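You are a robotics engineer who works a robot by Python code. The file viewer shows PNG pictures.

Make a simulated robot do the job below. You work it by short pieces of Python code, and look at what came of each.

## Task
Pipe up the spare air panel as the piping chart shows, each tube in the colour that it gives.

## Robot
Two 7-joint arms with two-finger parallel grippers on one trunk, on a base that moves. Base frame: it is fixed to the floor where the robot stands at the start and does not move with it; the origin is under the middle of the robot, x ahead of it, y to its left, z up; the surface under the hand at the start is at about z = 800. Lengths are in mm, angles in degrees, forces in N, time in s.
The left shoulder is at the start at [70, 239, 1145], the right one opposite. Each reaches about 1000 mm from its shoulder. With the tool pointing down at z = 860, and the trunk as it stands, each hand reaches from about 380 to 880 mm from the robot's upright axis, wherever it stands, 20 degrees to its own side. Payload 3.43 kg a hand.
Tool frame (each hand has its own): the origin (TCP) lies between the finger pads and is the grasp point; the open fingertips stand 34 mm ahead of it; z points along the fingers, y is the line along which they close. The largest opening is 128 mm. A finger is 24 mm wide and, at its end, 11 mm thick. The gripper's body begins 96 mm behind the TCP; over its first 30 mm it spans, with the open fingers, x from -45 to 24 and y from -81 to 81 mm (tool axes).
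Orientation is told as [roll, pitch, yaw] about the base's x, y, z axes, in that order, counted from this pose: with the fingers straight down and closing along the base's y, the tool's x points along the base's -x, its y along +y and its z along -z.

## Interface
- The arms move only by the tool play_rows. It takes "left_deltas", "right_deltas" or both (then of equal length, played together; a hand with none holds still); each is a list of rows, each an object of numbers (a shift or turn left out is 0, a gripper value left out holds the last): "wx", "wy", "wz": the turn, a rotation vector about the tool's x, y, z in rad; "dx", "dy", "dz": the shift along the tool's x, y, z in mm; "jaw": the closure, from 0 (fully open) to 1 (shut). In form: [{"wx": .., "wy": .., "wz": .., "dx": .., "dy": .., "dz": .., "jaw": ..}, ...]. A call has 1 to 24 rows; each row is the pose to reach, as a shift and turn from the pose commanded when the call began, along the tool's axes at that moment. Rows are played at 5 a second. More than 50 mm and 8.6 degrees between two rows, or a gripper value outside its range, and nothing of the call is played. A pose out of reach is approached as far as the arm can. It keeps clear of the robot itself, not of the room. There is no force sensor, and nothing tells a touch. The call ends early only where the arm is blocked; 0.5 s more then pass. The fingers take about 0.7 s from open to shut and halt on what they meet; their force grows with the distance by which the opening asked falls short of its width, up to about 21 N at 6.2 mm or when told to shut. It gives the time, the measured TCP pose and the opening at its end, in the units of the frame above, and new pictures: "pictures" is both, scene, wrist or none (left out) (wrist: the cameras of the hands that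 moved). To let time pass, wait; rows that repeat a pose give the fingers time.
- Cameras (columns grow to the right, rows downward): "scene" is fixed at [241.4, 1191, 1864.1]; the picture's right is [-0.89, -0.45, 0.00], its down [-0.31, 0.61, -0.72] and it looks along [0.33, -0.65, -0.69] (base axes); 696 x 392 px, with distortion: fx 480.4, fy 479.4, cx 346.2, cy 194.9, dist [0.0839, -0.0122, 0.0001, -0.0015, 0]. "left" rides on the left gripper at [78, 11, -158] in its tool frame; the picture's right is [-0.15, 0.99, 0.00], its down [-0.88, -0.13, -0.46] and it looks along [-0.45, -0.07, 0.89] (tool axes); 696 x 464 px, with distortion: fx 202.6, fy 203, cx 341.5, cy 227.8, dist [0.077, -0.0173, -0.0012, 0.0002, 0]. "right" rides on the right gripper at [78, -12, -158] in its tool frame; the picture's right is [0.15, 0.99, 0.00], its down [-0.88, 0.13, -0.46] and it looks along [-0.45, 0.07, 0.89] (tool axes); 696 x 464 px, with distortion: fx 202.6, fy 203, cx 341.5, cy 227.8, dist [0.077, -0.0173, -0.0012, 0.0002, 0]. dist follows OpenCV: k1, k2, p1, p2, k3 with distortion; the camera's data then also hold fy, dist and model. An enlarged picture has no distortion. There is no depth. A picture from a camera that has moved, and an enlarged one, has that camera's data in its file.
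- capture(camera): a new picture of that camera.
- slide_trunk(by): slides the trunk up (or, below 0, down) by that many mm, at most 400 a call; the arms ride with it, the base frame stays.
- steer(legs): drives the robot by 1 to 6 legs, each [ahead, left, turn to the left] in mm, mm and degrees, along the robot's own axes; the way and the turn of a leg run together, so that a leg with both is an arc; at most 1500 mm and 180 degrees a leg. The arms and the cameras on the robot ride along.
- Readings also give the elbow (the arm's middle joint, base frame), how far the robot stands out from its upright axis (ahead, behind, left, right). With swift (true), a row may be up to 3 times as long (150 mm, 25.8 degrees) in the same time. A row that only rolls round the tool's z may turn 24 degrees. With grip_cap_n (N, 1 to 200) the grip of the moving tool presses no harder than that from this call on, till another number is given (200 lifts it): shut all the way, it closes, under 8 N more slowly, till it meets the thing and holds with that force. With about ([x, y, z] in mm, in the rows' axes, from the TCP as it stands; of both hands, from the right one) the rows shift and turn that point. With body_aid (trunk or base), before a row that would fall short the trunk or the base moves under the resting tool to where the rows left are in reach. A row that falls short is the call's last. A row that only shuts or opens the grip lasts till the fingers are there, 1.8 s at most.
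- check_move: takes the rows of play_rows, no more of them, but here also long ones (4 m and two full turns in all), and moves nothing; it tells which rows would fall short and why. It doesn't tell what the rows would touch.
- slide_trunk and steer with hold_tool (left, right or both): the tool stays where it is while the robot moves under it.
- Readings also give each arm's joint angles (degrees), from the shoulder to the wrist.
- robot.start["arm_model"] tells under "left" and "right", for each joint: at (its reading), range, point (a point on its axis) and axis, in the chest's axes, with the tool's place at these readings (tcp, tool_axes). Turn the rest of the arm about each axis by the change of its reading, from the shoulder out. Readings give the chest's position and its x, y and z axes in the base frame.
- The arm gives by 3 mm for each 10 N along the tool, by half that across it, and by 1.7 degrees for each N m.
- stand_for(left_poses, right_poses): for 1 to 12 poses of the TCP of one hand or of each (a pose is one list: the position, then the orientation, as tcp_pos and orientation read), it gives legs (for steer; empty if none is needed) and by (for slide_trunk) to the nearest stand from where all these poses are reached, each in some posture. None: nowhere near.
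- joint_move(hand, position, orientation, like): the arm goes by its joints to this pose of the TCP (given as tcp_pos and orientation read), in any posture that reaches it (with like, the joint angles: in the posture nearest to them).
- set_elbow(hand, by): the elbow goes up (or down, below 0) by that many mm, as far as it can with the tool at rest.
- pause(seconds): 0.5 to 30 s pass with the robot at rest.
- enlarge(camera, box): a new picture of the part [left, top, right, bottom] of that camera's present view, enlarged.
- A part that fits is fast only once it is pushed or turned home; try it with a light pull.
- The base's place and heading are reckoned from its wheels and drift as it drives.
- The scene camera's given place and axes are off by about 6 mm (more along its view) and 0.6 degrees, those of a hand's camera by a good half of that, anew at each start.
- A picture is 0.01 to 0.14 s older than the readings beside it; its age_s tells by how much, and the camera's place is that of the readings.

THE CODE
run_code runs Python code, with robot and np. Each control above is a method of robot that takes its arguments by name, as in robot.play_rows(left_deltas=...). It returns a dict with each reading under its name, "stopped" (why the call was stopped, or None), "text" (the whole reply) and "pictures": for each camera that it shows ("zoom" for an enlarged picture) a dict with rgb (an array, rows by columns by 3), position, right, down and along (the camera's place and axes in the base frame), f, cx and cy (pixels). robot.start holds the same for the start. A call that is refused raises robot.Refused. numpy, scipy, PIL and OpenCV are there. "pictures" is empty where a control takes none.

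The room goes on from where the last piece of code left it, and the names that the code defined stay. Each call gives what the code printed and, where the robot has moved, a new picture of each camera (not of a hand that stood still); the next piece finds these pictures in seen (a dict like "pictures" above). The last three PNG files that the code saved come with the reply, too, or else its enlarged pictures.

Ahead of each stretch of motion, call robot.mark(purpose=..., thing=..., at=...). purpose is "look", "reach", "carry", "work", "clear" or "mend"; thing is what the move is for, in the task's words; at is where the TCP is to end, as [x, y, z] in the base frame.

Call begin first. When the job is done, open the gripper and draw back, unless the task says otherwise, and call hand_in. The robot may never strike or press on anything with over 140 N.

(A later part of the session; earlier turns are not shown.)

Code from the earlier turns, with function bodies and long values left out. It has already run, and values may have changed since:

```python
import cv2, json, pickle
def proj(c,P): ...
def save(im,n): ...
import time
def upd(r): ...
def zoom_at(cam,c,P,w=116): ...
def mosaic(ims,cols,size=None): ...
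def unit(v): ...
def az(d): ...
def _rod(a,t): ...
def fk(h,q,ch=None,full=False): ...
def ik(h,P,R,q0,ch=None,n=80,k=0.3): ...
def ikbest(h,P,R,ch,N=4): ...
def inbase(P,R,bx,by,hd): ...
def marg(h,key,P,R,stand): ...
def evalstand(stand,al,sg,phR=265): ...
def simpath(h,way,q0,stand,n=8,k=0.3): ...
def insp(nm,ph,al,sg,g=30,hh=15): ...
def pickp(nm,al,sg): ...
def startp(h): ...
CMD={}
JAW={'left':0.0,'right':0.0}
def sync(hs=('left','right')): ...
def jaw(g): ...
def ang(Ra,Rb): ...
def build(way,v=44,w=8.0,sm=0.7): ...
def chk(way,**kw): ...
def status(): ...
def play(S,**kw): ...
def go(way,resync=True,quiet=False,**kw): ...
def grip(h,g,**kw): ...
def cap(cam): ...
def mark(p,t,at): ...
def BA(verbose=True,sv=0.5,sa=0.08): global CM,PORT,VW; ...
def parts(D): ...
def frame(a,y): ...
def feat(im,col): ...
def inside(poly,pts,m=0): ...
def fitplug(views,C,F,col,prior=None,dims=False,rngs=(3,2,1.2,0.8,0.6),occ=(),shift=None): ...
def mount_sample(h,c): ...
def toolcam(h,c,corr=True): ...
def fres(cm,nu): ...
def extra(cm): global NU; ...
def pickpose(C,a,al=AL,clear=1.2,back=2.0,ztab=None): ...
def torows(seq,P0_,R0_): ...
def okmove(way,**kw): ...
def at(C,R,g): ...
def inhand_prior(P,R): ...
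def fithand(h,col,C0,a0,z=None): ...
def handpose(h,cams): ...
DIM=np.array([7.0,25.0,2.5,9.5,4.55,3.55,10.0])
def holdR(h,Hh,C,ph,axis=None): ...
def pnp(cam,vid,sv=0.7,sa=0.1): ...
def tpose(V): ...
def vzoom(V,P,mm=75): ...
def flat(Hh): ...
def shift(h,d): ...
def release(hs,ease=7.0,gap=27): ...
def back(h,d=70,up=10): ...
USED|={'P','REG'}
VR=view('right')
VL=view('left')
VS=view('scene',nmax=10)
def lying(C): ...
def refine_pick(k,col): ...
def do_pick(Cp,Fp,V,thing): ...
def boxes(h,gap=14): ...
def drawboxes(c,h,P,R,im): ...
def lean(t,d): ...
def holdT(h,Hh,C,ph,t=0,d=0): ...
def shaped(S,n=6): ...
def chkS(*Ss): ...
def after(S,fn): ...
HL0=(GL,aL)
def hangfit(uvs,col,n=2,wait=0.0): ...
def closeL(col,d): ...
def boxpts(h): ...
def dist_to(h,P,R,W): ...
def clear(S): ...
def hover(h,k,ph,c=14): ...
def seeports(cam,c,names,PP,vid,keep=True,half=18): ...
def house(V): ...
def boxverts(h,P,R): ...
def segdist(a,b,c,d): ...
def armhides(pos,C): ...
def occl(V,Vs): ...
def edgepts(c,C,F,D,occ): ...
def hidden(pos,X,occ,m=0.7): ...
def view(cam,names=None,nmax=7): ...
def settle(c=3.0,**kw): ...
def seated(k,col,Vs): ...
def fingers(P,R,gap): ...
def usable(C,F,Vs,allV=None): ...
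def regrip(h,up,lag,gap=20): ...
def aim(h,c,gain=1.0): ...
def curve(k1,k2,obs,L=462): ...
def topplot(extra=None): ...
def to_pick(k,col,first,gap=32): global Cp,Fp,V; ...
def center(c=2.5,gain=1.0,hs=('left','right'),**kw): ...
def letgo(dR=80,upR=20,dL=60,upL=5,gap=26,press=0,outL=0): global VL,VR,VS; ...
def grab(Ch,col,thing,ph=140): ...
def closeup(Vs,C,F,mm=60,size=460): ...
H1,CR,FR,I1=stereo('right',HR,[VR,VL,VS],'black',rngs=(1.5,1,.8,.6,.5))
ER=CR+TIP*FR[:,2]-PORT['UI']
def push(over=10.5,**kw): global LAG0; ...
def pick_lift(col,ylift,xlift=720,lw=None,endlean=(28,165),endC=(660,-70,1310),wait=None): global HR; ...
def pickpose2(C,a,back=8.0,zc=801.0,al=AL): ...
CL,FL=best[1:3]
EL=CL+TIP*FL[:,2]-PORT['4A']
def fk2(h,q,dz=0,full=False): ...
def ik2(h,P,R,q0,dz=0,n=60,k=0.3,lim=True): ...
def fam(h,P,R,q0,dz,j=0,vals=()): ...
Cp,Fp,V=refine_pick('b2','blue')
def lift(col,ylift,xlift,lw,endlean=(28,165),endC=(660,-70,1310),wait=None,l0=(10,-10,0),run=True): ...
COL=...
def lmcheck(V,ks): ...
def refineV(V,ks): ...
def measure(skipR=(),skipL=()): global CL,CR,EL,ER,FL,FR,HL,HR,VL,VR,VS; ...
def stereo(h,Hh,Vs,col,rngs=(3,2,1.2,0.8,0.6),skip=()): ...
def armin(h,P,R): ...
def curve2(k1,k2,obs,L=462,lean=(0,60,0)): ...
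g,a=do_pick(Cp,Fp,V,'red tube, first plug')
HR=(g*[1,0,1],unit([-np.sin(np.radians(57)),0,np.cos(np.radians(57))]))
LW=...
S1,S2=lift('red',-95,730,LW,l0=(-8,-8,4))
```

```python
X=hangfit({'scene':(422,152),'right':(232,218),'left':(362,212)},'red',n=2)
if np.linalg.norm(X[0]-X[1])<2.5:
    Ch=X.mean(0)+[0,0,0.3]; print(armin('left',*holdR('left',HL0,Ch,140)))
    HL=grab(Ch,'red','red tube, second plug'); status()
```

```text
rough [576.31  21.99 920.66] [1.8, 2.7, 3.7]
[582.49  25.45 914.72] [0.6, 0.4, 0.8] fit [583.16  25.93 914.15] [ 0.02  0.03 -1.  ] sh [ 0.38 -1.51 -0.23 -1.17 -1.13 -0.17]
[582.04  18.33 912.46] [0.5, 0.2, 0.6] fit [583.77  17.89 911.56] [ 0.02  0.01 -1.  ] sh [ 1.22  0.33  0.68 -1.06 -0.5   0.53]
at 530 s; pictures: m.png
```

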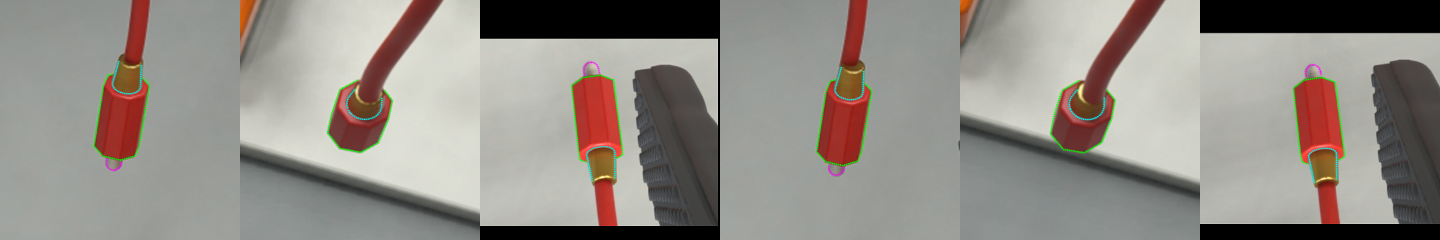

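```python
z=zoom_at('right',toolcam('right',cap('right')),HR[0],w=80); a=z['rgb'].copy()
X=hangfit({'scene':(422,153),'right':(232,220),'left':(356,209)},'red',n=3)
z=zoom_at('right',toolcam('right',cap('right')),HR[0],w=80)
r=robot.enlarge(camera='scene',box=[400,0,460,40])
save(np.vstack([np.hstack([a,z['rgb']]),np.hstack([cv2.resize(r['pictures']['zoom']['rgb'],(a.shape[1],a.shape[0])),a*0])]),'m2.png'); status()
```

```text
rough [576.1   16.69 913.12] [1.6, 0.6, 1.7]
[583.9   16.82 912.21] [0.7, 0.2, 0.8] fit [584.71  16.51 911.8 ] [ 0.02  0.01 -1.  ] sh [ 0.57 -0.08  0.24 -1.11 -0.67  0.42]
[582.79  15.55 912.65] [2.1, 1.9, 0.7] fit [585.21  15.14 911.27] [ 0.02  0.01 -1.  ] sh [ 0.48 -1.3  -0.1  -1.68 -0.67 -0.33]
[584.71  17.76 911.66] [0.2, 0.6, 0.7] fit [585.46  17.83 911.2 ] [ 0.02  0.01 -1.  ] sh [ 0.75 -0.95  0.05 -1.1  -1.03 -0.03]
L [475.1, 83.6, 999.7] [-0.4, -38.0, -40.2] gap 55.9 q [62, 13, -75, 124, 50, -79, 34] el [256, 479, 1076]
R [652.1, -96.6, 1327.3] [37.4, 42.2, -60.7] gap 13.6 q [86, 83, -50, 116, -68, 68, -39] el [436, -519, 1280]
at 541 s; pictures: m.png, m2.png
```

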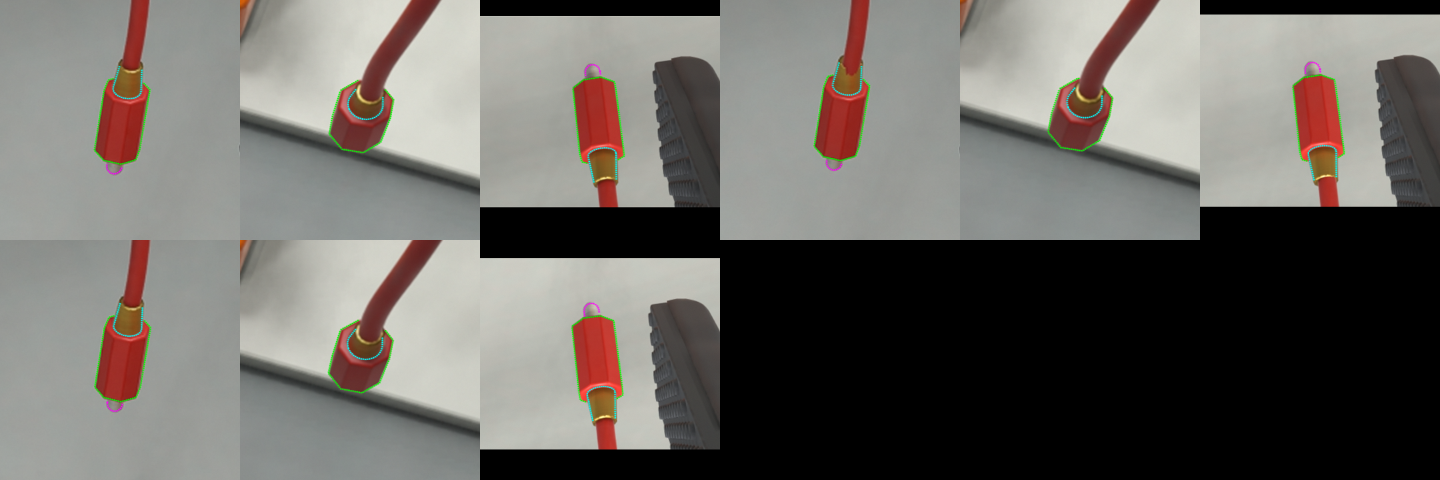

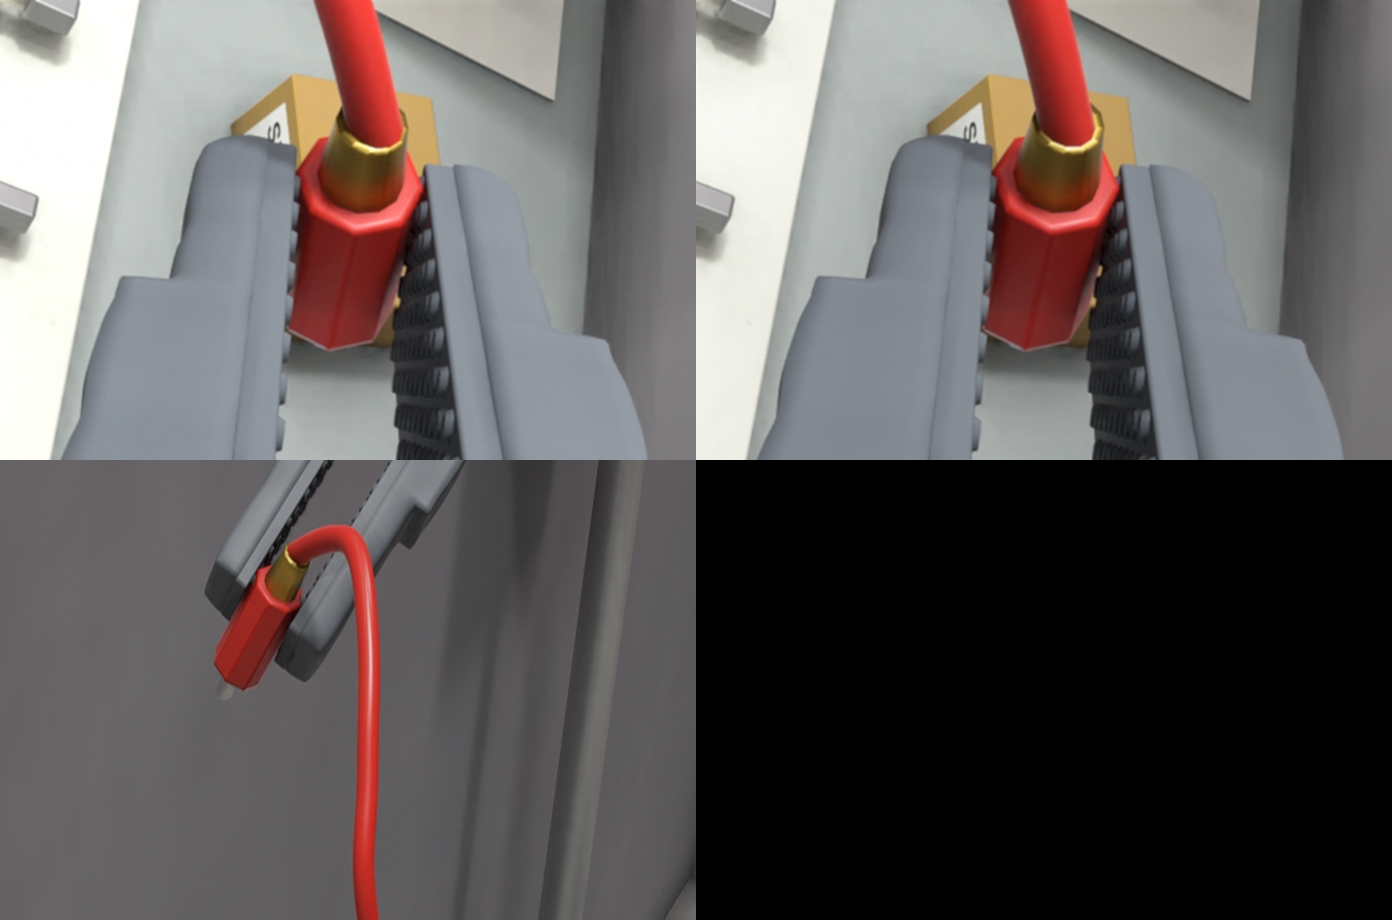

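```python
Ch=np.array([585.3,16.8,911.3]); print(armin('left',*holdR('left',HL0,Ch,140)))
HL=grab(Ch,'red','red tube, second plug'); status()
```

```text
(69, [600.0, 192.0, 965.0])
7 rows; every row is in reach
7 rows t 544.9 {'left': ([3.1, 1.6, -1.2], np.float64(0.2))}
expected along 0.7 across 3.7; seen along 0.5, across 5.1, y -3.4 147
gap 13.8
left [ 2.66  0.07 25.1 ] 38.1 along 0.1 across 3.6
L [576.7, 27.9, 932.9] [0.2, -37.9, -39.9] gap 13.8 q [60, 2, -79, 100, 46, -69, 25] el [289, 406, 1056]
R [652.0, -96.8, 1327.2] [37.4, 42.3, -60.7] gap 13.6 q [86, 84, -50, 116, -68, 68, -39] el [438, -517, 1283]
at 547 s; pictures: scene, left, m.png
```

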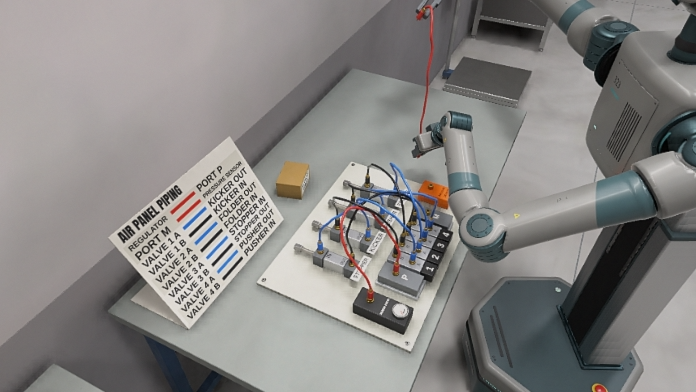

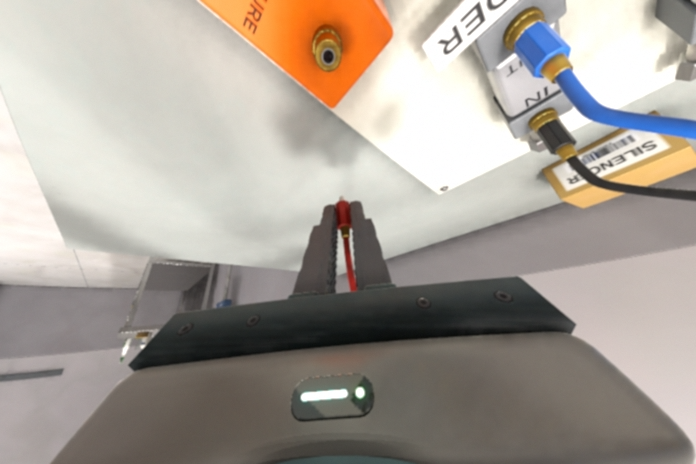

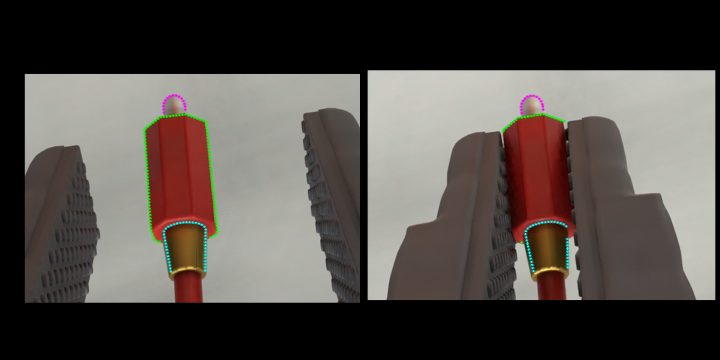

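```python
HL=(HL[0]+[0,0,0.7],HL[1])
JOB=dict(R='PS',L='M',phR=278,phL=185,col='red'); sync()
LM={'right':['FO','4A','4B','3A','UO'],'left':['4A','3A','4B','2A']}
way=[{'left':holdR('left',HL,[548,70,955],152),'right':holdT('right',HR,[640,-55,1280],272,20,165)},
     {'left':holdR('left',HL,[498,165,965],175),'right':holdT('right',HR,[585,5,1160],276,8,165)},
     {'left':holdR('left',HL,[485,196,945],185),'right':holdR('right',HR,[530,68,1010],278),'v':34},
     {'left':hover('left','M',185,30),'right':hover('right','PS',278,38),'v':26},
     {'left':hover('left','M',185,12),'right':hover('right','PS',278,12),'v':9}]
S=build(way,v=38); clear(S); chkS(S)
print([armin('left',P,R)[0] for P,R,j in S['left']]); print([armin('right',P,R)[0] for P,R,j in S['right']])
print([(P+R@HL[0]).round().tolist() for P,R,j in S['left'][::2]])
```

```text
hand clearance, plug distance: [(265, 402), (257, 381), (243, 357), (220, 332), (196, 307), (174, 284), (153, 263), (132, 240), (112, 217), (97, 194), (87, 173), (85, 155), (90, 141), (92, 130), (88, 121), (87, 115), (87, 114), (88, 114), (88, 114), (88, 114)]
[20] every row is in reach
[71, 83, 95, 85, 76, 67, 65, 64, 63, 61, 56, 50, 46, 42, 39, 35, 31, 28, 25, 24]
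[406, 395, 377, 350, 321, 291, 262, 235, 209, 185, 163, 143, 128, 117, 108, 102, 100, 99, 99, 98]
[[580.0, 28.0, 919.0], [549.0, 71.0, 950.0], [522.0, 119.0, 960.0], [500.0, 161.0, 963.0], [493.0, 177.0, 957.0], [488.0, 189.0, 949.0], [485.0, 197.0, 938.0], [483.0, 199.0, 923.0], [483.0, 200.0, 909.0], [483.0, 200.0, 899.0]]
at 550 s; pictures: scene
```

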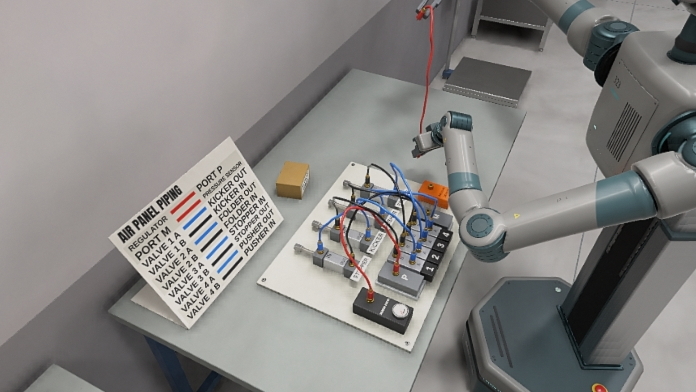

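```python
mark('carry','red tube to port M and the pressure sensor',S['right'][-1][0]); play(S); status(); measure()
r=robot.enlarge(camera='scene',box=[330,100,510,280]); save(r['pictures']['zoom']['rgb'],'m2.png')
```

```text
L [468.6, 198.0, 920.7] [-0.3, -38.1, 5.2] gap 13.8 q [50, 17, -77, 128, 20, -99, 67] el [195, 481, 1002]
R [519.7, 60.6, 915.6] [0.2, 57.0, -81.9] gap 13.6 q [48, 68, -78, 123, -87, 22, -37] el [479, -455, 1147]
['M'] [-0.13  0.33  0.11 -0.04 -0.01 -0.01] ['M', 'PS'] [-0.57  0.01  0.62 -0.01  0.01 -0.07]
right {'FO': [0.3, -0.3, -0.2], '4B': [0.2, 0.1, 0.1], '3A': [-0.8, -0.1, 0.1], 'UO': [0.3, -0.2, -0.2]} -> [-0.36 -0.09  0.9  -0.05  0.06 -0.08]
left {'4A': [-0.1, 0.1, -0.1], '3A': [-0.1, 0.1, -0.0], '4B': [-0.1, 0.5, 0.2], '2A': [-0.2, 0.1, -0.1]} -> [-0.55  0.07  0.8  -0.   -0.02 -0.04]
right ['right', 'left', 'scene'] g [ 0.55 -0.38 35.54] angle 56.7 sd [0.16 0.17 0.2 ] n 272 cost 10.8 axis [-0.0, 0.007, -1.0]
left ['left', 'right', 'scene'] g [ 3.03 -0.06 24.18] angle 39.2 sd [0.35 0.15 0.26] n 89 cost 1.5 axis [-0.018, -0.004, -1.0]
tip-port R [ 1.66 -1.13 10.31] L [-1.7  -2.29 14.17] | lag R [ 1.83 -0.23 -0.67] L [-0.08 -1.88  1.1 ]
at 554 s; pictures: scene, right, left, m.png, m2.png
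```

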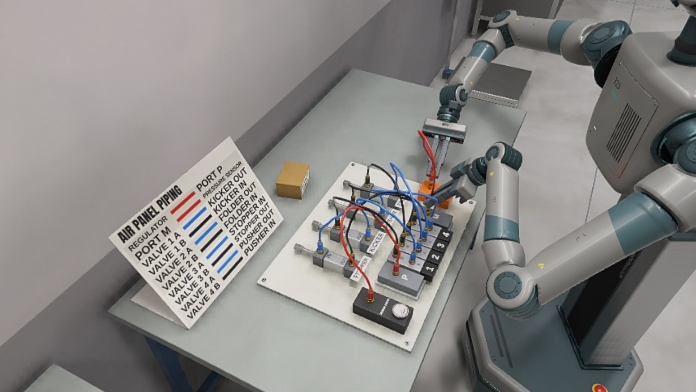

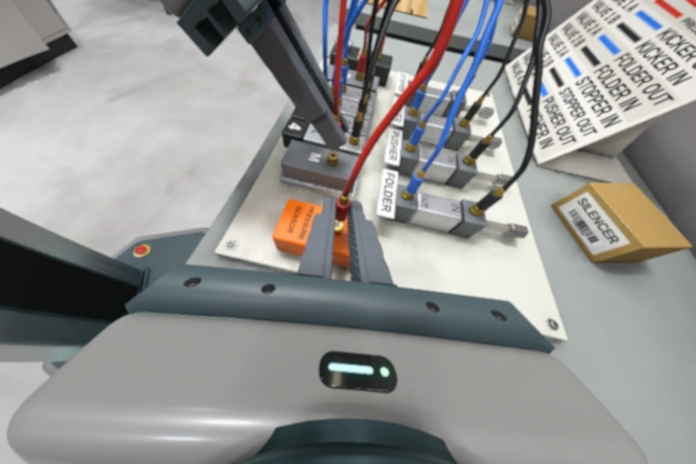

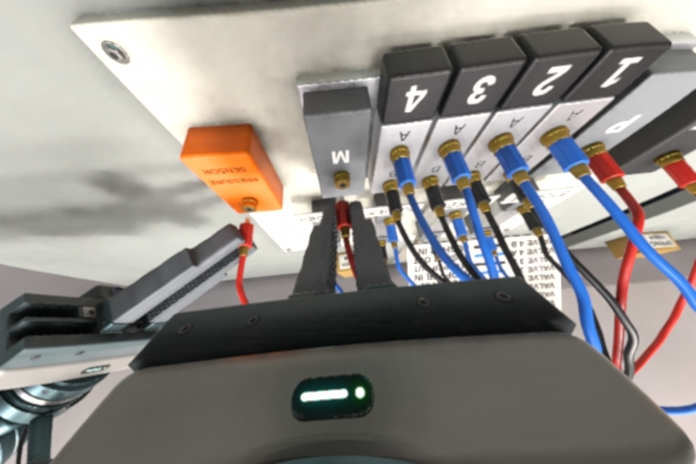

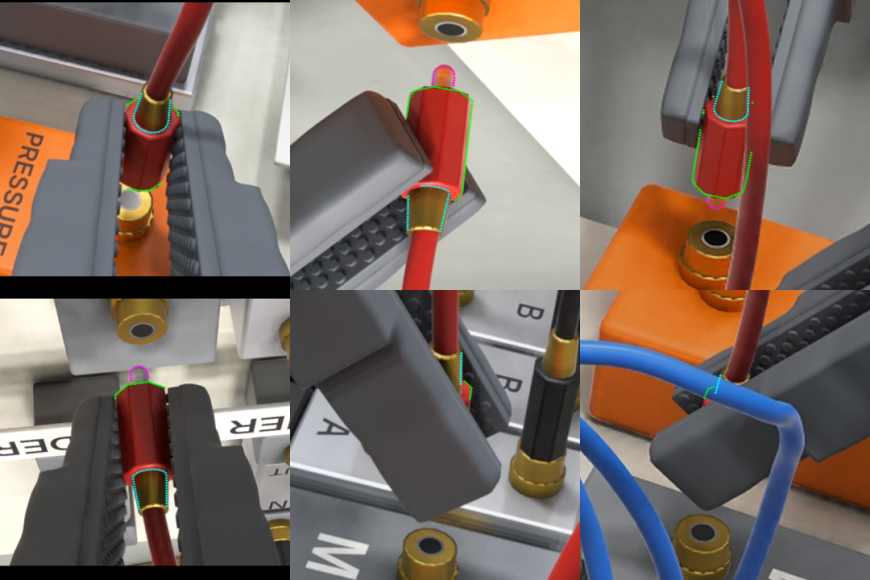

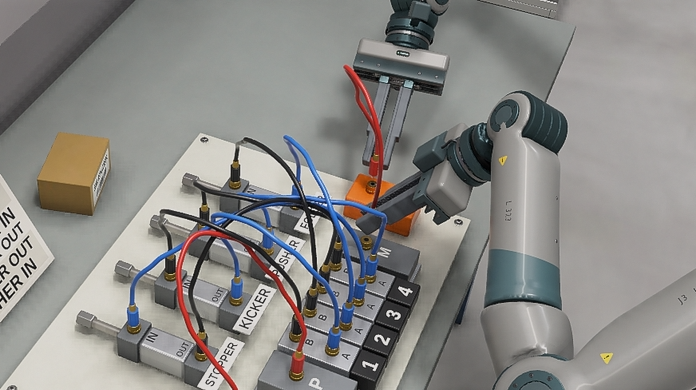

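```python
ims=closeup([VL,VR,VS],CL,FL,mm=55)
P,R=tpose(VL); Calt=P+R@np.array([2.5,0,25.9])
ims+=closeup([VL,VR,VS],Calt,FL,mm=55)
save(mosaic(ims,3),'m.png'); print(DIM)
```

```text
[ 7.   25.    2.5   9.5   4.55  3.55 10.  ]
at 554 s; pictures: m.png
```

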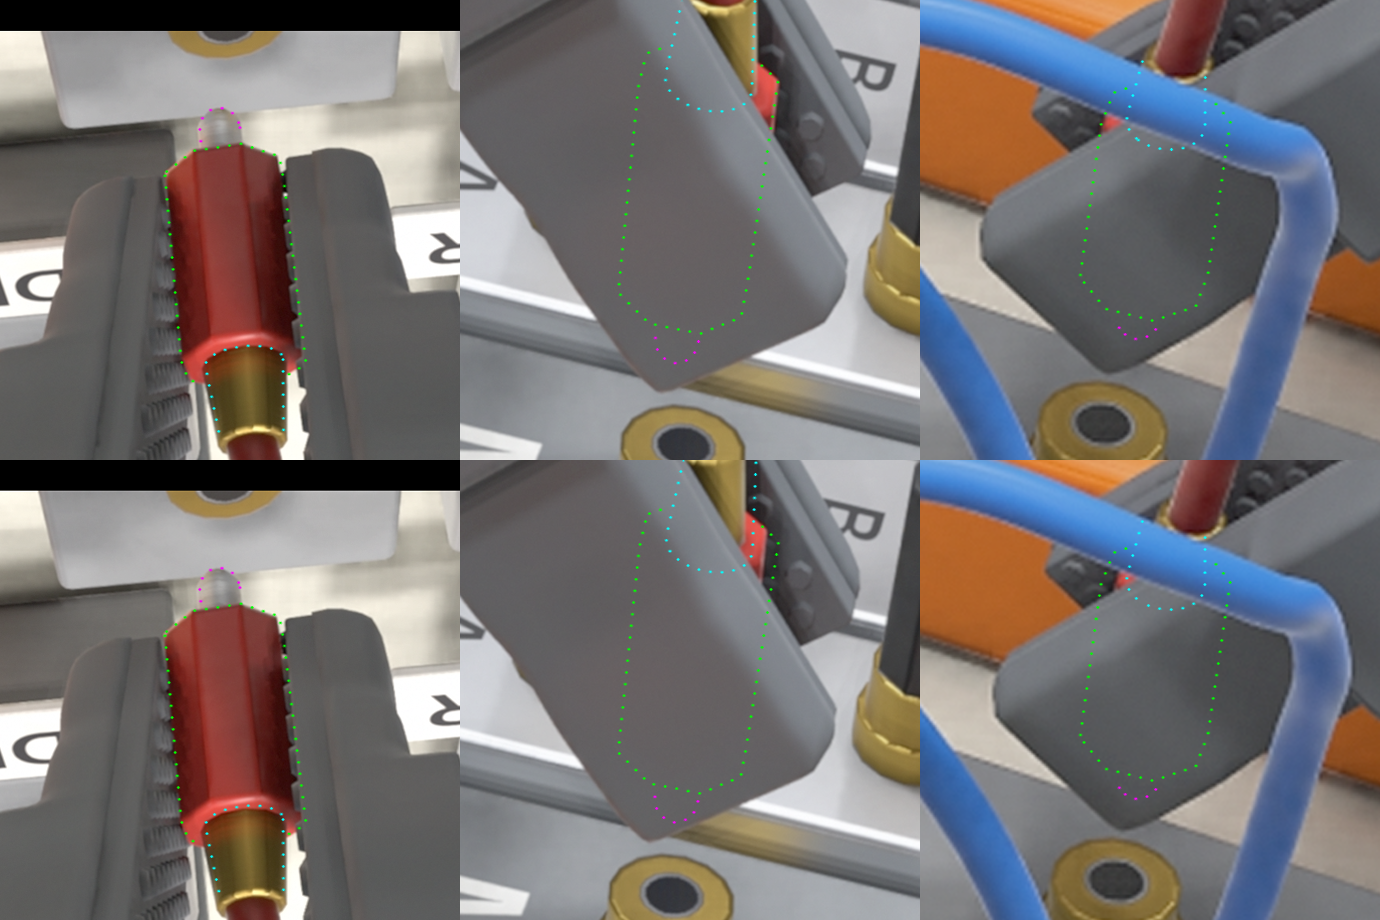

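```python
kw=dict(skipR=(),skipL=('scene',))
LM={'right':['FO','4B','UO','FI'],'left':['4A','3A','2A']}
center(c=3,gain=.8,**kw)
```

```text
[] [0. 0. 0. 0. 0. 0.] ['M', 'PS'] [-0.63  1.    0.33 -0.08 -0.03 -0.03]
right {'FO': [0.3, -0.1, 0.0], '4B': [0.5, 0.1, 0.1], 'UO': [0.4, -0.2, -0.1], 'FI': [0.1, -0.1, 0.0]} -> [-0.35  0.18 -0.36  0.02 -0.01 -0.06]
left {'4A': [0.0, -0.1, 0.0], '3A': [-0.0, 0.0, -0.1], '2A': [-0.1, 0.1, -0.0]} -> [-0.38  0.93  0.45 -0.1  -0.09 -0.02]
right ['right', 'left', 'scene'] g [ 0.59 -0.27 35.49] angle 56.8 sd [0.15 0.16 0.2 ] n 304 cost 11.0 axis [0.004, 0.007, -1.0]
left ['left', 'right'] g [ 3.08 -0.03 24.01] angle 39.5 sd [0.37 0.18 0.25] n 80 cost 0.9 axis [-0.009, 0.004, -1.0]
tip-port R [ 0.37 -0.09  2.9 ] L [-0.81  0.42  2.41] | lag R [ 1.69 -0.1  -0.85] L [-0.15 -1.16  0.43]
at 555 s; pictures: scene, right, left, m.png
```

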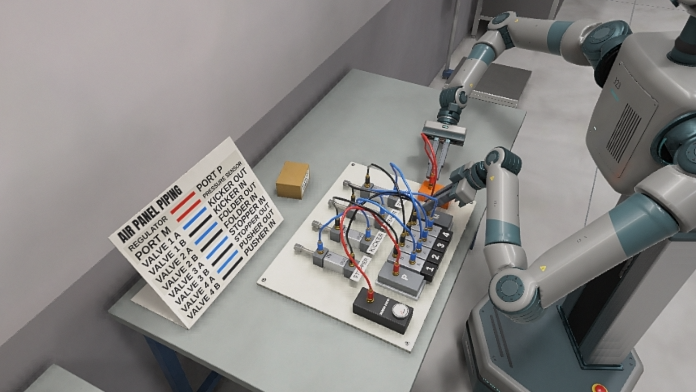

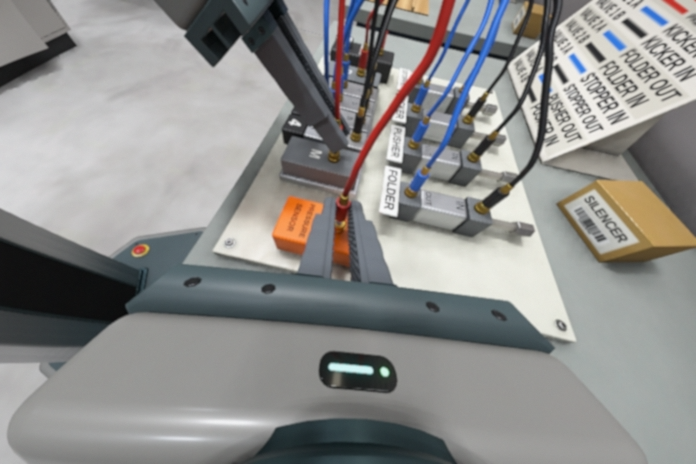

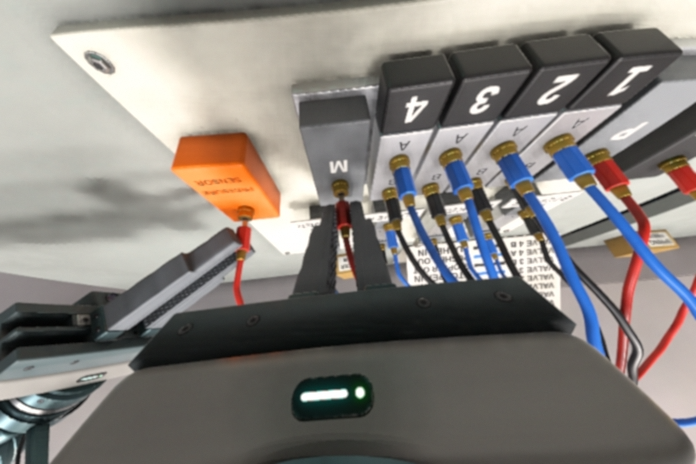

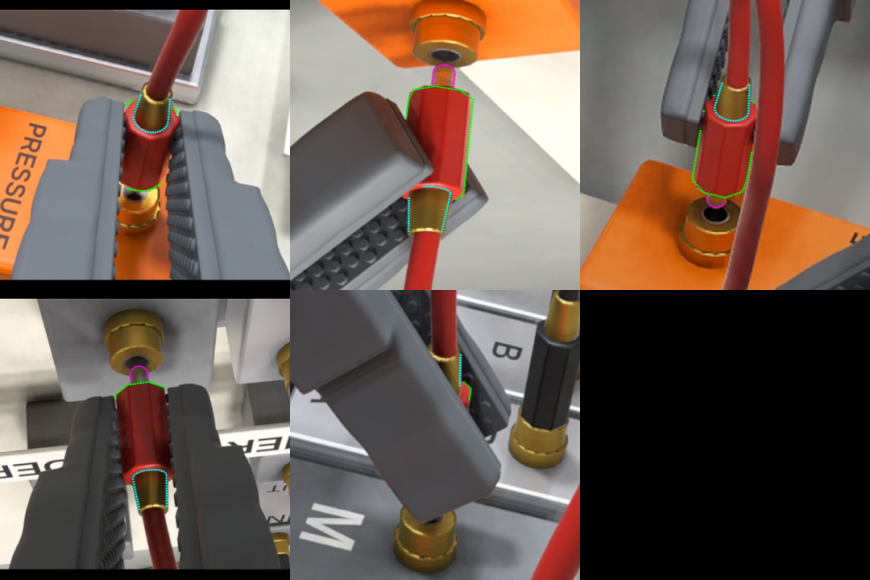

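```python
EL[1]=0.1; ER[0]*=0.5
push(**kw); status()
save(mosaic(closeup([VR,VL,VS],CR,FR)+closeup([VL,VR,VS],CL,FL),3),'m.png')
```

```text
[] [0. 0. 0. 0. 0. 0.] [] [0. 0. 0. 0. 0. 0.]
right {'FO': [-0.3, 0.6, 0.6], '4B': [-0.4, 0.5, 0.9], 'UO': [-0.4, 0.4, 0.6], 'FI': [-0.1, 0.7, 0.7]} -> [ 0.05  0.62  0.5  -0.03  0.02  0.02]
left {'4A': [0.0, -0.1, 0.0], '3A': [0.1, -0.1, 0.1], '2A': [0.3, -0.2, 0.2]} -> [-0.09  0.05 -0.28  0.01  0.04 -0.08]
right ['right', 'left', 'scene'] g [ 0.43 -0.4  35.88] angle 54.8 sd [0.15 0.16 0.2 ] n 282 cost 10.5 axis [-0.001, 0.052, -0.999]
left ['left', 'right'] g [ 3.08  0.03 24.08] angle 40.5 sd [0.36 0.15 0.24] n 88 cost 1.4 axis [-0.022, 0.005, -1.0]
tip-port R [-0.05 -0.05 -5.34] L [-1.74 -0.15 -6.89] | lag R [ 1.65 -1.53  3.81] L [-1.62 -1.82  3.53]
[] [0. 0. 0. 0. 0. 0.] [] [0. 0. 0. 0. 0. 0.]
right {'FO': [0.3, 0.5, 0.7], '4B': [0.9, 0.5, 0.8], 'UO': [0.6, 0.2, 0.6], 'FI': [0.2, 0.4, 0.7]} -> [-0.52  0.88 -0.44 -0.01 -0.06 -0.06]
left {'4A': [-0.7, 1.5, -0.2], '3A': [-1.0, 1.3, -0.1], '2A': [-1.2, 1.2, 0.0]} -> [-1.04  0.46  0.63 -0.04 -0.1   0.01]
right ['right', 'left', 'scene'] g [ 0.74 -0.42 35.81] angle 58.6 sd [0.12 0.16 0.19] n 293 cost 11.7 axis [0.014, 0.002, -1.0]
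left ['left', 'right'] g [ 3.32  0.08 23.43] angle 40.7 sd [0.33 0.13 0.19] n 88 cost 1.5 axis [-0.009, 0.002, -1.0]
tip-port R [-0.19  0.17 -9.19] L [-1.74  0.21 -8.09] | lag R [ 0.97 -0.64  9.02] L [-1.6  -1.31 11.61]
FACE GAP R 0.31 L 1.41 13.7 13.8 net lag 9.9 11.2
L [468.0, 198.3, 898.7] [0.4, -40.2, 5.1] gap 13.8 q [48, 18, -80, 125, 15, -94, 67] el [180, 480, 992]
R [517.1, 61.5, 894.3] [1.3, 58.5, -81.3] gap 13.7 q [44, 67, -78, 120, -82, 19, -45] el [479, -450, 1131]
at 558 s; pictures: scene, right, left, m.png
```

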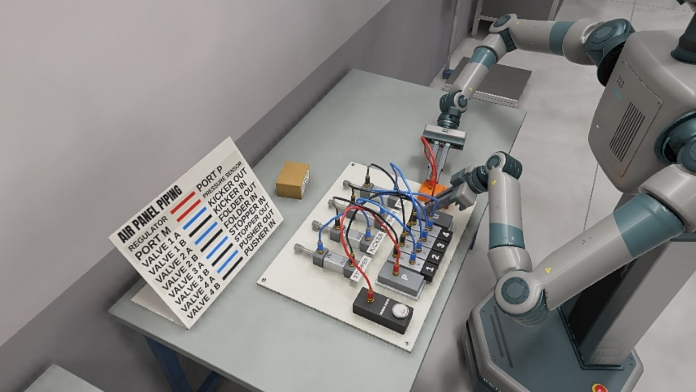

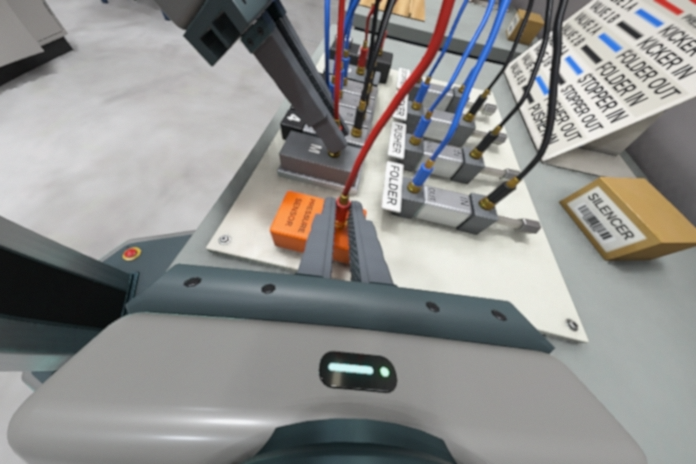

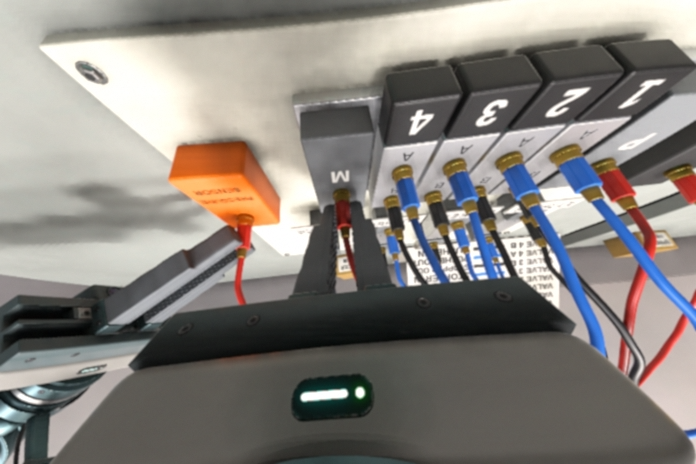

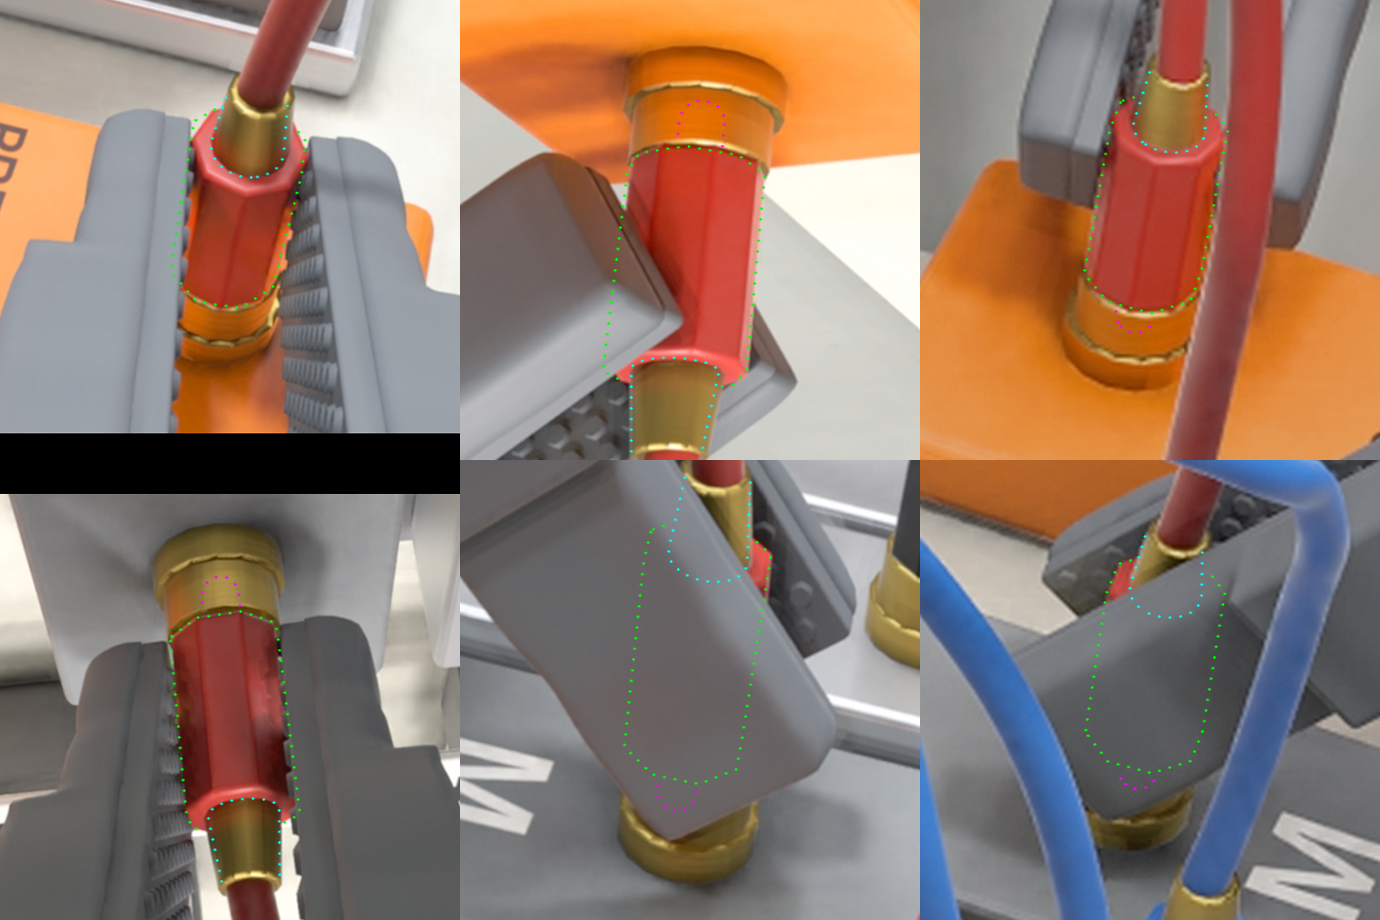

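```python
refineV(VL,['4A','3A','2A','PS','4B'])
ims=seated('M','red',[VL])+seated('4A','blue',[VL])+seated('3A','blue',[VL])+seated('PS','red',[VL]); save(mosaic(ims,4),'m.png')
```

```text
left {'4A': [-0.0, 0.0, 0.0], '3A': [-0.0, 0.0, -0.0], '2A': [-0.1, 0.1, 0.0], 'PS': [0.0, 0.3, -0.3], '4B': [-0.1, 0.4, 0.1]} -> [-1.02  0.57  0.41 -0.05 -0.14 -0.03]
M ['left'] face-port [0.   0.01 0.54] tilt 0.7 n 53 cost 0.7
4A ['left'] face-port [-0.05  0.02 -0.02] tilt 2.1 n 156 cost 5.3
3A ['left'] face-port [-0.02 -0.1   0.06] tilt 1.9 n 177 cost 6.1
PS ['left'] face-port [-0.01  0.02  0.11] tilt 0.2 n 116 cost 3.5
at 558 s; pictures: m.png
```

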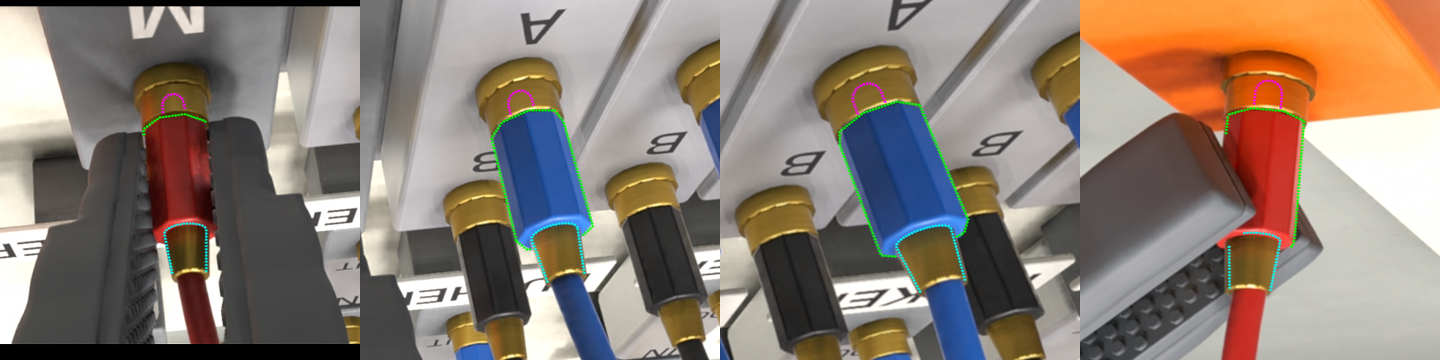

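```python
lagL=(tpose(VL)[0]-CMD['left'][0])[2]-LAG0['left']; lagR=(tpose(VR)[0]-CMD['right'][0])[2]-LAG0['right']; print(lagL,lagR)
L_=regrip('left',4,lagL); P2,R2=L_[-1][:2]
Pr,Rr=CMD['right']; Pr=Pr+[0,0,max(0,lagR-2.5)]; Pe=Pr-85*Rr[:,2]+[0,0,25]
L_+=[(P2,R2,1.0),(P2-[0,0,4],R2,1.0),(P2-[0,0,8],R2,1.0),(P2-[0,0,10.5],R2,1.0)]
R_=[(Pr,Rr,1.0),(Pr,Rr,jaw(26))]+[(Pr+(Pe-Pr)*t,Rr,jaw(26)) for t in(0.06,0.22,0.45,0.68,0.86,0.97,1.0)]
mark('mend','red tube, plug in port M',P2)
play({'left':L_,'right':R_}); status(); time.sleep(1)
USED.update(['M','PS'])
VR=view('right'); VL=view('left'); VS=dict(cam='scene',c=cap('scene'),e=np.zeros(6))
refineV(VL,['4A','3A','2A','PS','4B']); refineV(VL,['4A','3A','2A','PS','4B']); refineV(VR,['FO','FI','UO','4B','PS'])
print('lag',tpose(VL)[0]-CMD['left'][0])
ims=seated('M','red',[VL])+seated('4A','blue',[VL])+seated('PS','red',[VR,VL,VS]); save(mosaic(ims[:4],4),'m.png')
```

```text
11.372403681817673 9.86857148424565
L [469.5, 198.5, 900.9] [0.5, -40.3, 4.9] gap 13.8 q [48, 18, -80, 126, 15, -95, 67] el [180, 478, 992]
R [527.5, -11.6, 962.6] [0.4, 56.9, -81.7] gap 25.6 q [45, 80, -71, 125, -65, 27, -56] el [443, -510, 1200]
left {'4A': [-0.6, 0.7, -0.5], '3A': [-0.6, 0.6, -0.3], '2A': [-0.5, 0.5, -0.1], 'PS': [-0.2, 0.8, -1.3], '4B': [-0.6, 1.3, -0.4]} -> [-0.73  0.77 -0.22 -0.05 -0.01 -0.15]
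left {'4A': [-0.0, -0.1, -0.1], '3A': [-0.0, -0.0, -0.1], '2A': [-0.2, 0.3, 0.1], 'PS': [-0.0, 0.0, -0.1], '4B': [-0.0, 0.4, 0.2]} -> [-0.27  0.68  0.09 -0.06 -0.14 -0.16]
right {'FO': [-0.5, 0.5, 0.4], 'FI': [-0.5, 0.6, 0.3], 'UO': [-0.4, 0.4, 0.4], '4B': [-0.5, 0.4, 0.7], 'PS': [-0.5, 0.6, 0.5]} -> [ 0.04  0.68  0.05 -0.03  0.05 -0.04]
lag [-0.39 -1.71 10.53]
M ['left'] face-port [ 0.01 -0.02 -0.16] tilt 0.7 n 65 cost 0.9
4A ['left'] face-port [ 0.01 -0.11 -0.05] tilt 2.2 n 155 cost 5.4
PS ['right', 'left', 'scene'] face-port [-0.15  0.07  0.22] tilt 0.1 n 433 cost 13.6
at 561 s; pictures: scene, right, left, m.png
```

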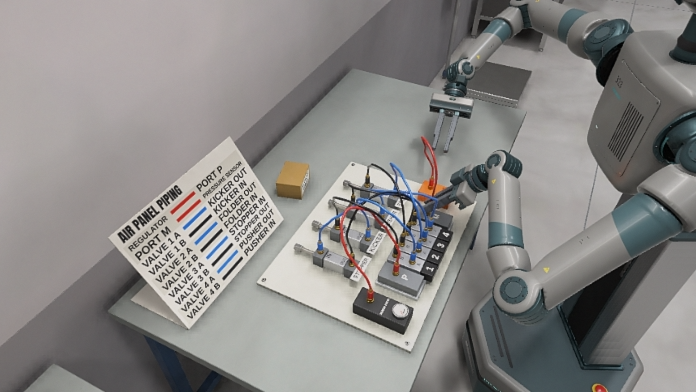

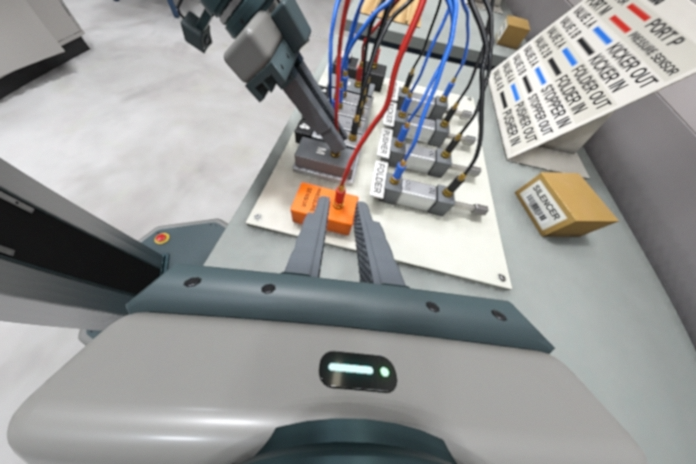

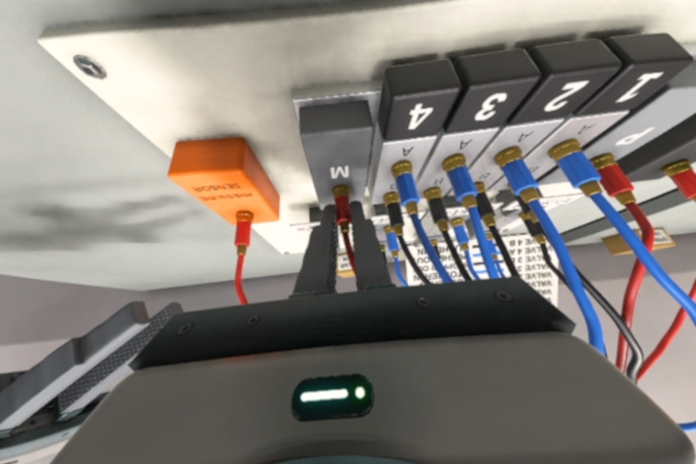

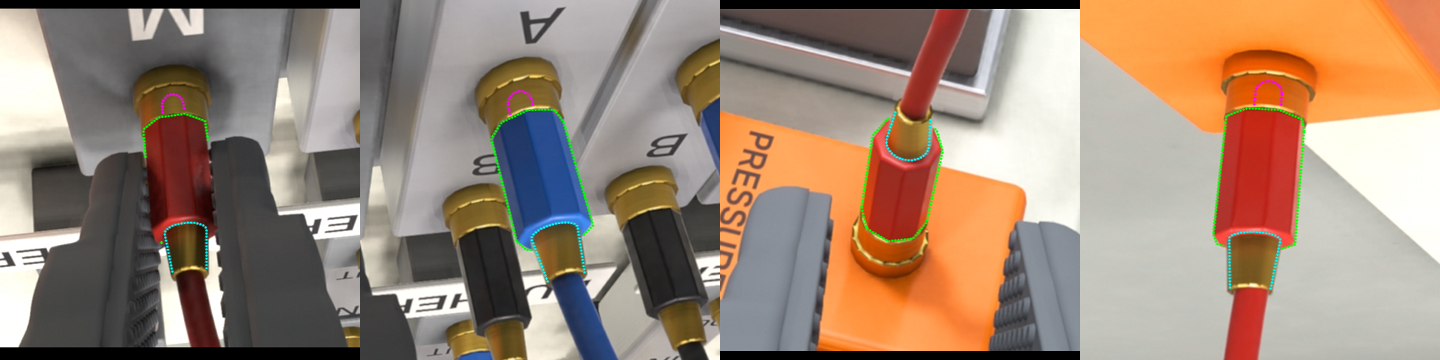

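```python
P0_,R=CMD['left']; P=P0_+[0,0,7.5]; Pr,Rr=CMD['right']
old=dict(CMD); oj=dict(JAW); CMD['left']=(P,R); JAW['left']=jaw(26)
best=None
for end,ph in(([392,95,1010],165),([400,80,1020],160),([410,70,1020],158)):
    S=build([{'left':(P-62*R[:,2]+8*az(185),R),'right':(Pr+[5,-40,25],Rr),'v':25},{'left':holdR('left',HL,end,ph),'right':(Pr+[20,-130,90],Rr),'lj':60,'rj':60,'v':32}])
    S={'left':[(P,R,1.0),(P,R,jaw(26))]+S['left'],'right':[(Pr,Rr,oj['right'])]*2+S['right']}
    c_=dict(CMD); CMD.update(old); ok=chkS(S); CMD.update(c_)
    if ok: best=S; break
CMD.update(old); JAW.update(oj)
if best:
    clear(best); print([armin('left',p,r_)[0] for p,r_,j in best['left']])
```

```text
[11] left hand would fall short: row 10, 11 (row 10: joint 4 at its end (1 is at the shoulder); short by 18.0 mm and 3.0 degrees; the last pose is in reach with the trunk moved by 50.0 mm; with body_aid the robot looks for a place from which the rows are in reach)
[12] every row is in reach
hand clearance, plug distance: [(116, 197), (116, 197), (124, 202), (141, 213), (162, 226), (179, 236), (193, 237), (201, 236), (199, 236), (198, 236), (198, 237), (198, 237)]
[12, 12, 19, 34, 37, 49, 73, 100, 127, 154, 171, 175]
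at 561 s; pictures: scene
```

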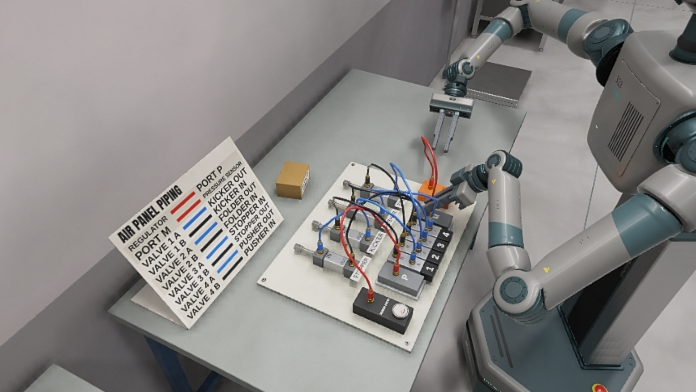

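```python
mark('clear','red tube',best['left'][-1][0]); play(best); status(); upd(robot.pause(seconds=3))
VR=view('right'); VL=view('left'); VS=dict(cam='scene',c=cap('scene'),e=np.zeros(6))
for i in range(2): refineV(VL,['4A','M','PS','FO','4B']); refineV(VR,['FO','FI','M','4B','PS'])
IM=[]
for k in ['REG','P','M','PS','1A','KO','1B','KI','2A','FO','2B','FI','3A','SI','3B','SO','4A','UO','4B','UI']:
    seated(k,COL[k],[VR,VL,VS]); 
    z=vzoom(VS,PORT[k]+[0,0,10]); p=proj(z,PORT[k]+[0,0,10])[0]; sc=z['f']/np.linalg.norm(PORT[k]-z['position']); k_=260/(55*sc)
    im=cv2.warpAffine(z['rgb'],np.array([[k_,0,130-k_*p[0]],[0,k_,130-k_*p[1]]]),(260,260),flags=cv2.INTER_CUBIC); cv2.putText(im,k,(5,22),0,.7,(255,255,0),2); IM.append(im)
save(mosaic(IM,6),'m.png')
```

```text
L [386.6, 81.8, 1040.1] [0.3, -41.0, -20.2] gap 60.3 q [67, 7, -82, 144, 37, -103, 72] el [290, 449, 1105]
R [547.0, -141.0, 1052.7] [-0.1, 56.8, -82.3] gap 59.5 q [45, 99, -66, 122, -32, 41, -84] el [356, -566, 1306]
left {'4A': [-0.1, 0.1, -0.1], 'M': [-0.2, 0.3, -0.2], 'PS': [-0.2, 0.6, -0.4], 'FO': [-0.3, 0.1, -0.4], '4B': [-0.1, 0.2, -0.0]} -> [-0.36  0.5  -0.42 -0.06  0.04 -0.08]
right {'FO': [-0.5, -0.0, -0.1], 'FI': [-0.4, 0.1, -0.1], 'M': [-0.8, 0.1, 0.3], '4B': [-0.4, 0.1, 0.1], 'PS': [-0.3, 0.2, 0.3]} -> [-0.    0.24  0.09 -0.    0.07 -0.06]
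left {'4A': [-0.0, -0.1, -0.0], 'M': [-0.1, 0.0, -0.1], 'PS': [0.0, 0.0, 0.0], 'FO': [-0.0, -0.1, -0.1], '4B': [0.1, -0.1, 0.0]} -> [-0.49  0.56 -0.42 -0.05  0.06 -0.07]
right {'FO': [-0.0, -0.1, -0.1], 'FI': [0.0, -0.1, -0.1], 'M': [-0.3, 0.0, 0.1], '4B': [0.1, -0.0, -0.0], 'PS': [0.2, 0.1, 0.1]} -> [-0.06  0.19  0.11 -0.01  0.09 -0.08]
REG ['right', 'scene'] face-port [-0.22 -0.02  0.25] tilt 0.4 n 246 cost 6.5
P ['right', 'scene'] face-port [-0.05 -0.02  0.31] tilt 1.0 n 243 cost 4.6
M ['right', 'left', 'scene'] face-port [-0.26 -0.03  0.5 ] tilt 2.2 n 485 cost 14.9
PS ['right', 'left', 'scene'] face-port [-0.    0.03  0.24] tilt 0.3 n 434 cost 15.9
1A ['right', 'scene'] face-port [-0.22  0.11  0.41] tilt 0.6 n 319 cost 10.5
KO ['right', 'left', 'scene'] face-port [-0.03 -0.33  0.16] tilt 1.0 n 481 cost 16.6
1B ['right', 'left', 'scene'] face-port [-0.07 -0.18  0.26] tilt 0.7 n 420 cost 16.7
KI ['right', 'left', 'scene'] face-port [-0.33  0.11  0.52] tilt 0.8 n 494 cost 21.4
2A ['right', 'left', 'scene'] face-port [-0.26 -0.33  0.39] tilt 1.0 n 532 cost 18.7
FO ['right', 'left', 'scene'] face-port [-0.24 -0.1   0.3 ] tilt 0.4 n 388 cost 15.3
2B ['right', 'left', 'scene'] face-port [-0.53 -0.06  0.62] tilt 0.9 n 510 cost 28.0
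FI ['right', 'left', 'scene'] face-port [-0.21  0.18  0.4 ] tilt 0.3 n 433 cost 20.4
3A ['right', 'left', 'scene'] face-port [-0.15 -0.17  0.5 ] tilt 0.7 n 445 cost 15.8
SI ['right', 'left', 'scene'] face-port [-0.   -0.42  0.12] tilt 0.9 n 573 cost 21.5
3B ['right', 'left', 'scene'] face-port [-0.22 -0.25  0.52] tilt 0.6 n 471 cost 27.1
SO ['right', 'scene'] face-port [-0.04 -0.05  0.23] tilt 0.1 n 315 cost 12.2
4A ['right', 'left', 'scene'] face-port [-0.1  -0.05  0.36] tilt 0.5 n 531 cost 21.9
UO ['right', 'left', 'scene'] face-port [-0.08 -0.1   0.15] tilt 1.0 n 490 cost 21.3
4B ['right', 'left', 'scene'] face-port [ 0.04 -0.27  0.32] tilt 0.4 n 452 cost 22.4
UI ['right', 'left', 'scene'] face-port [-0.35  0.15  0.34] tilt 0.5 n 442 cost 17.4
at 568 s; pictures: scene, right, left, m.png
```

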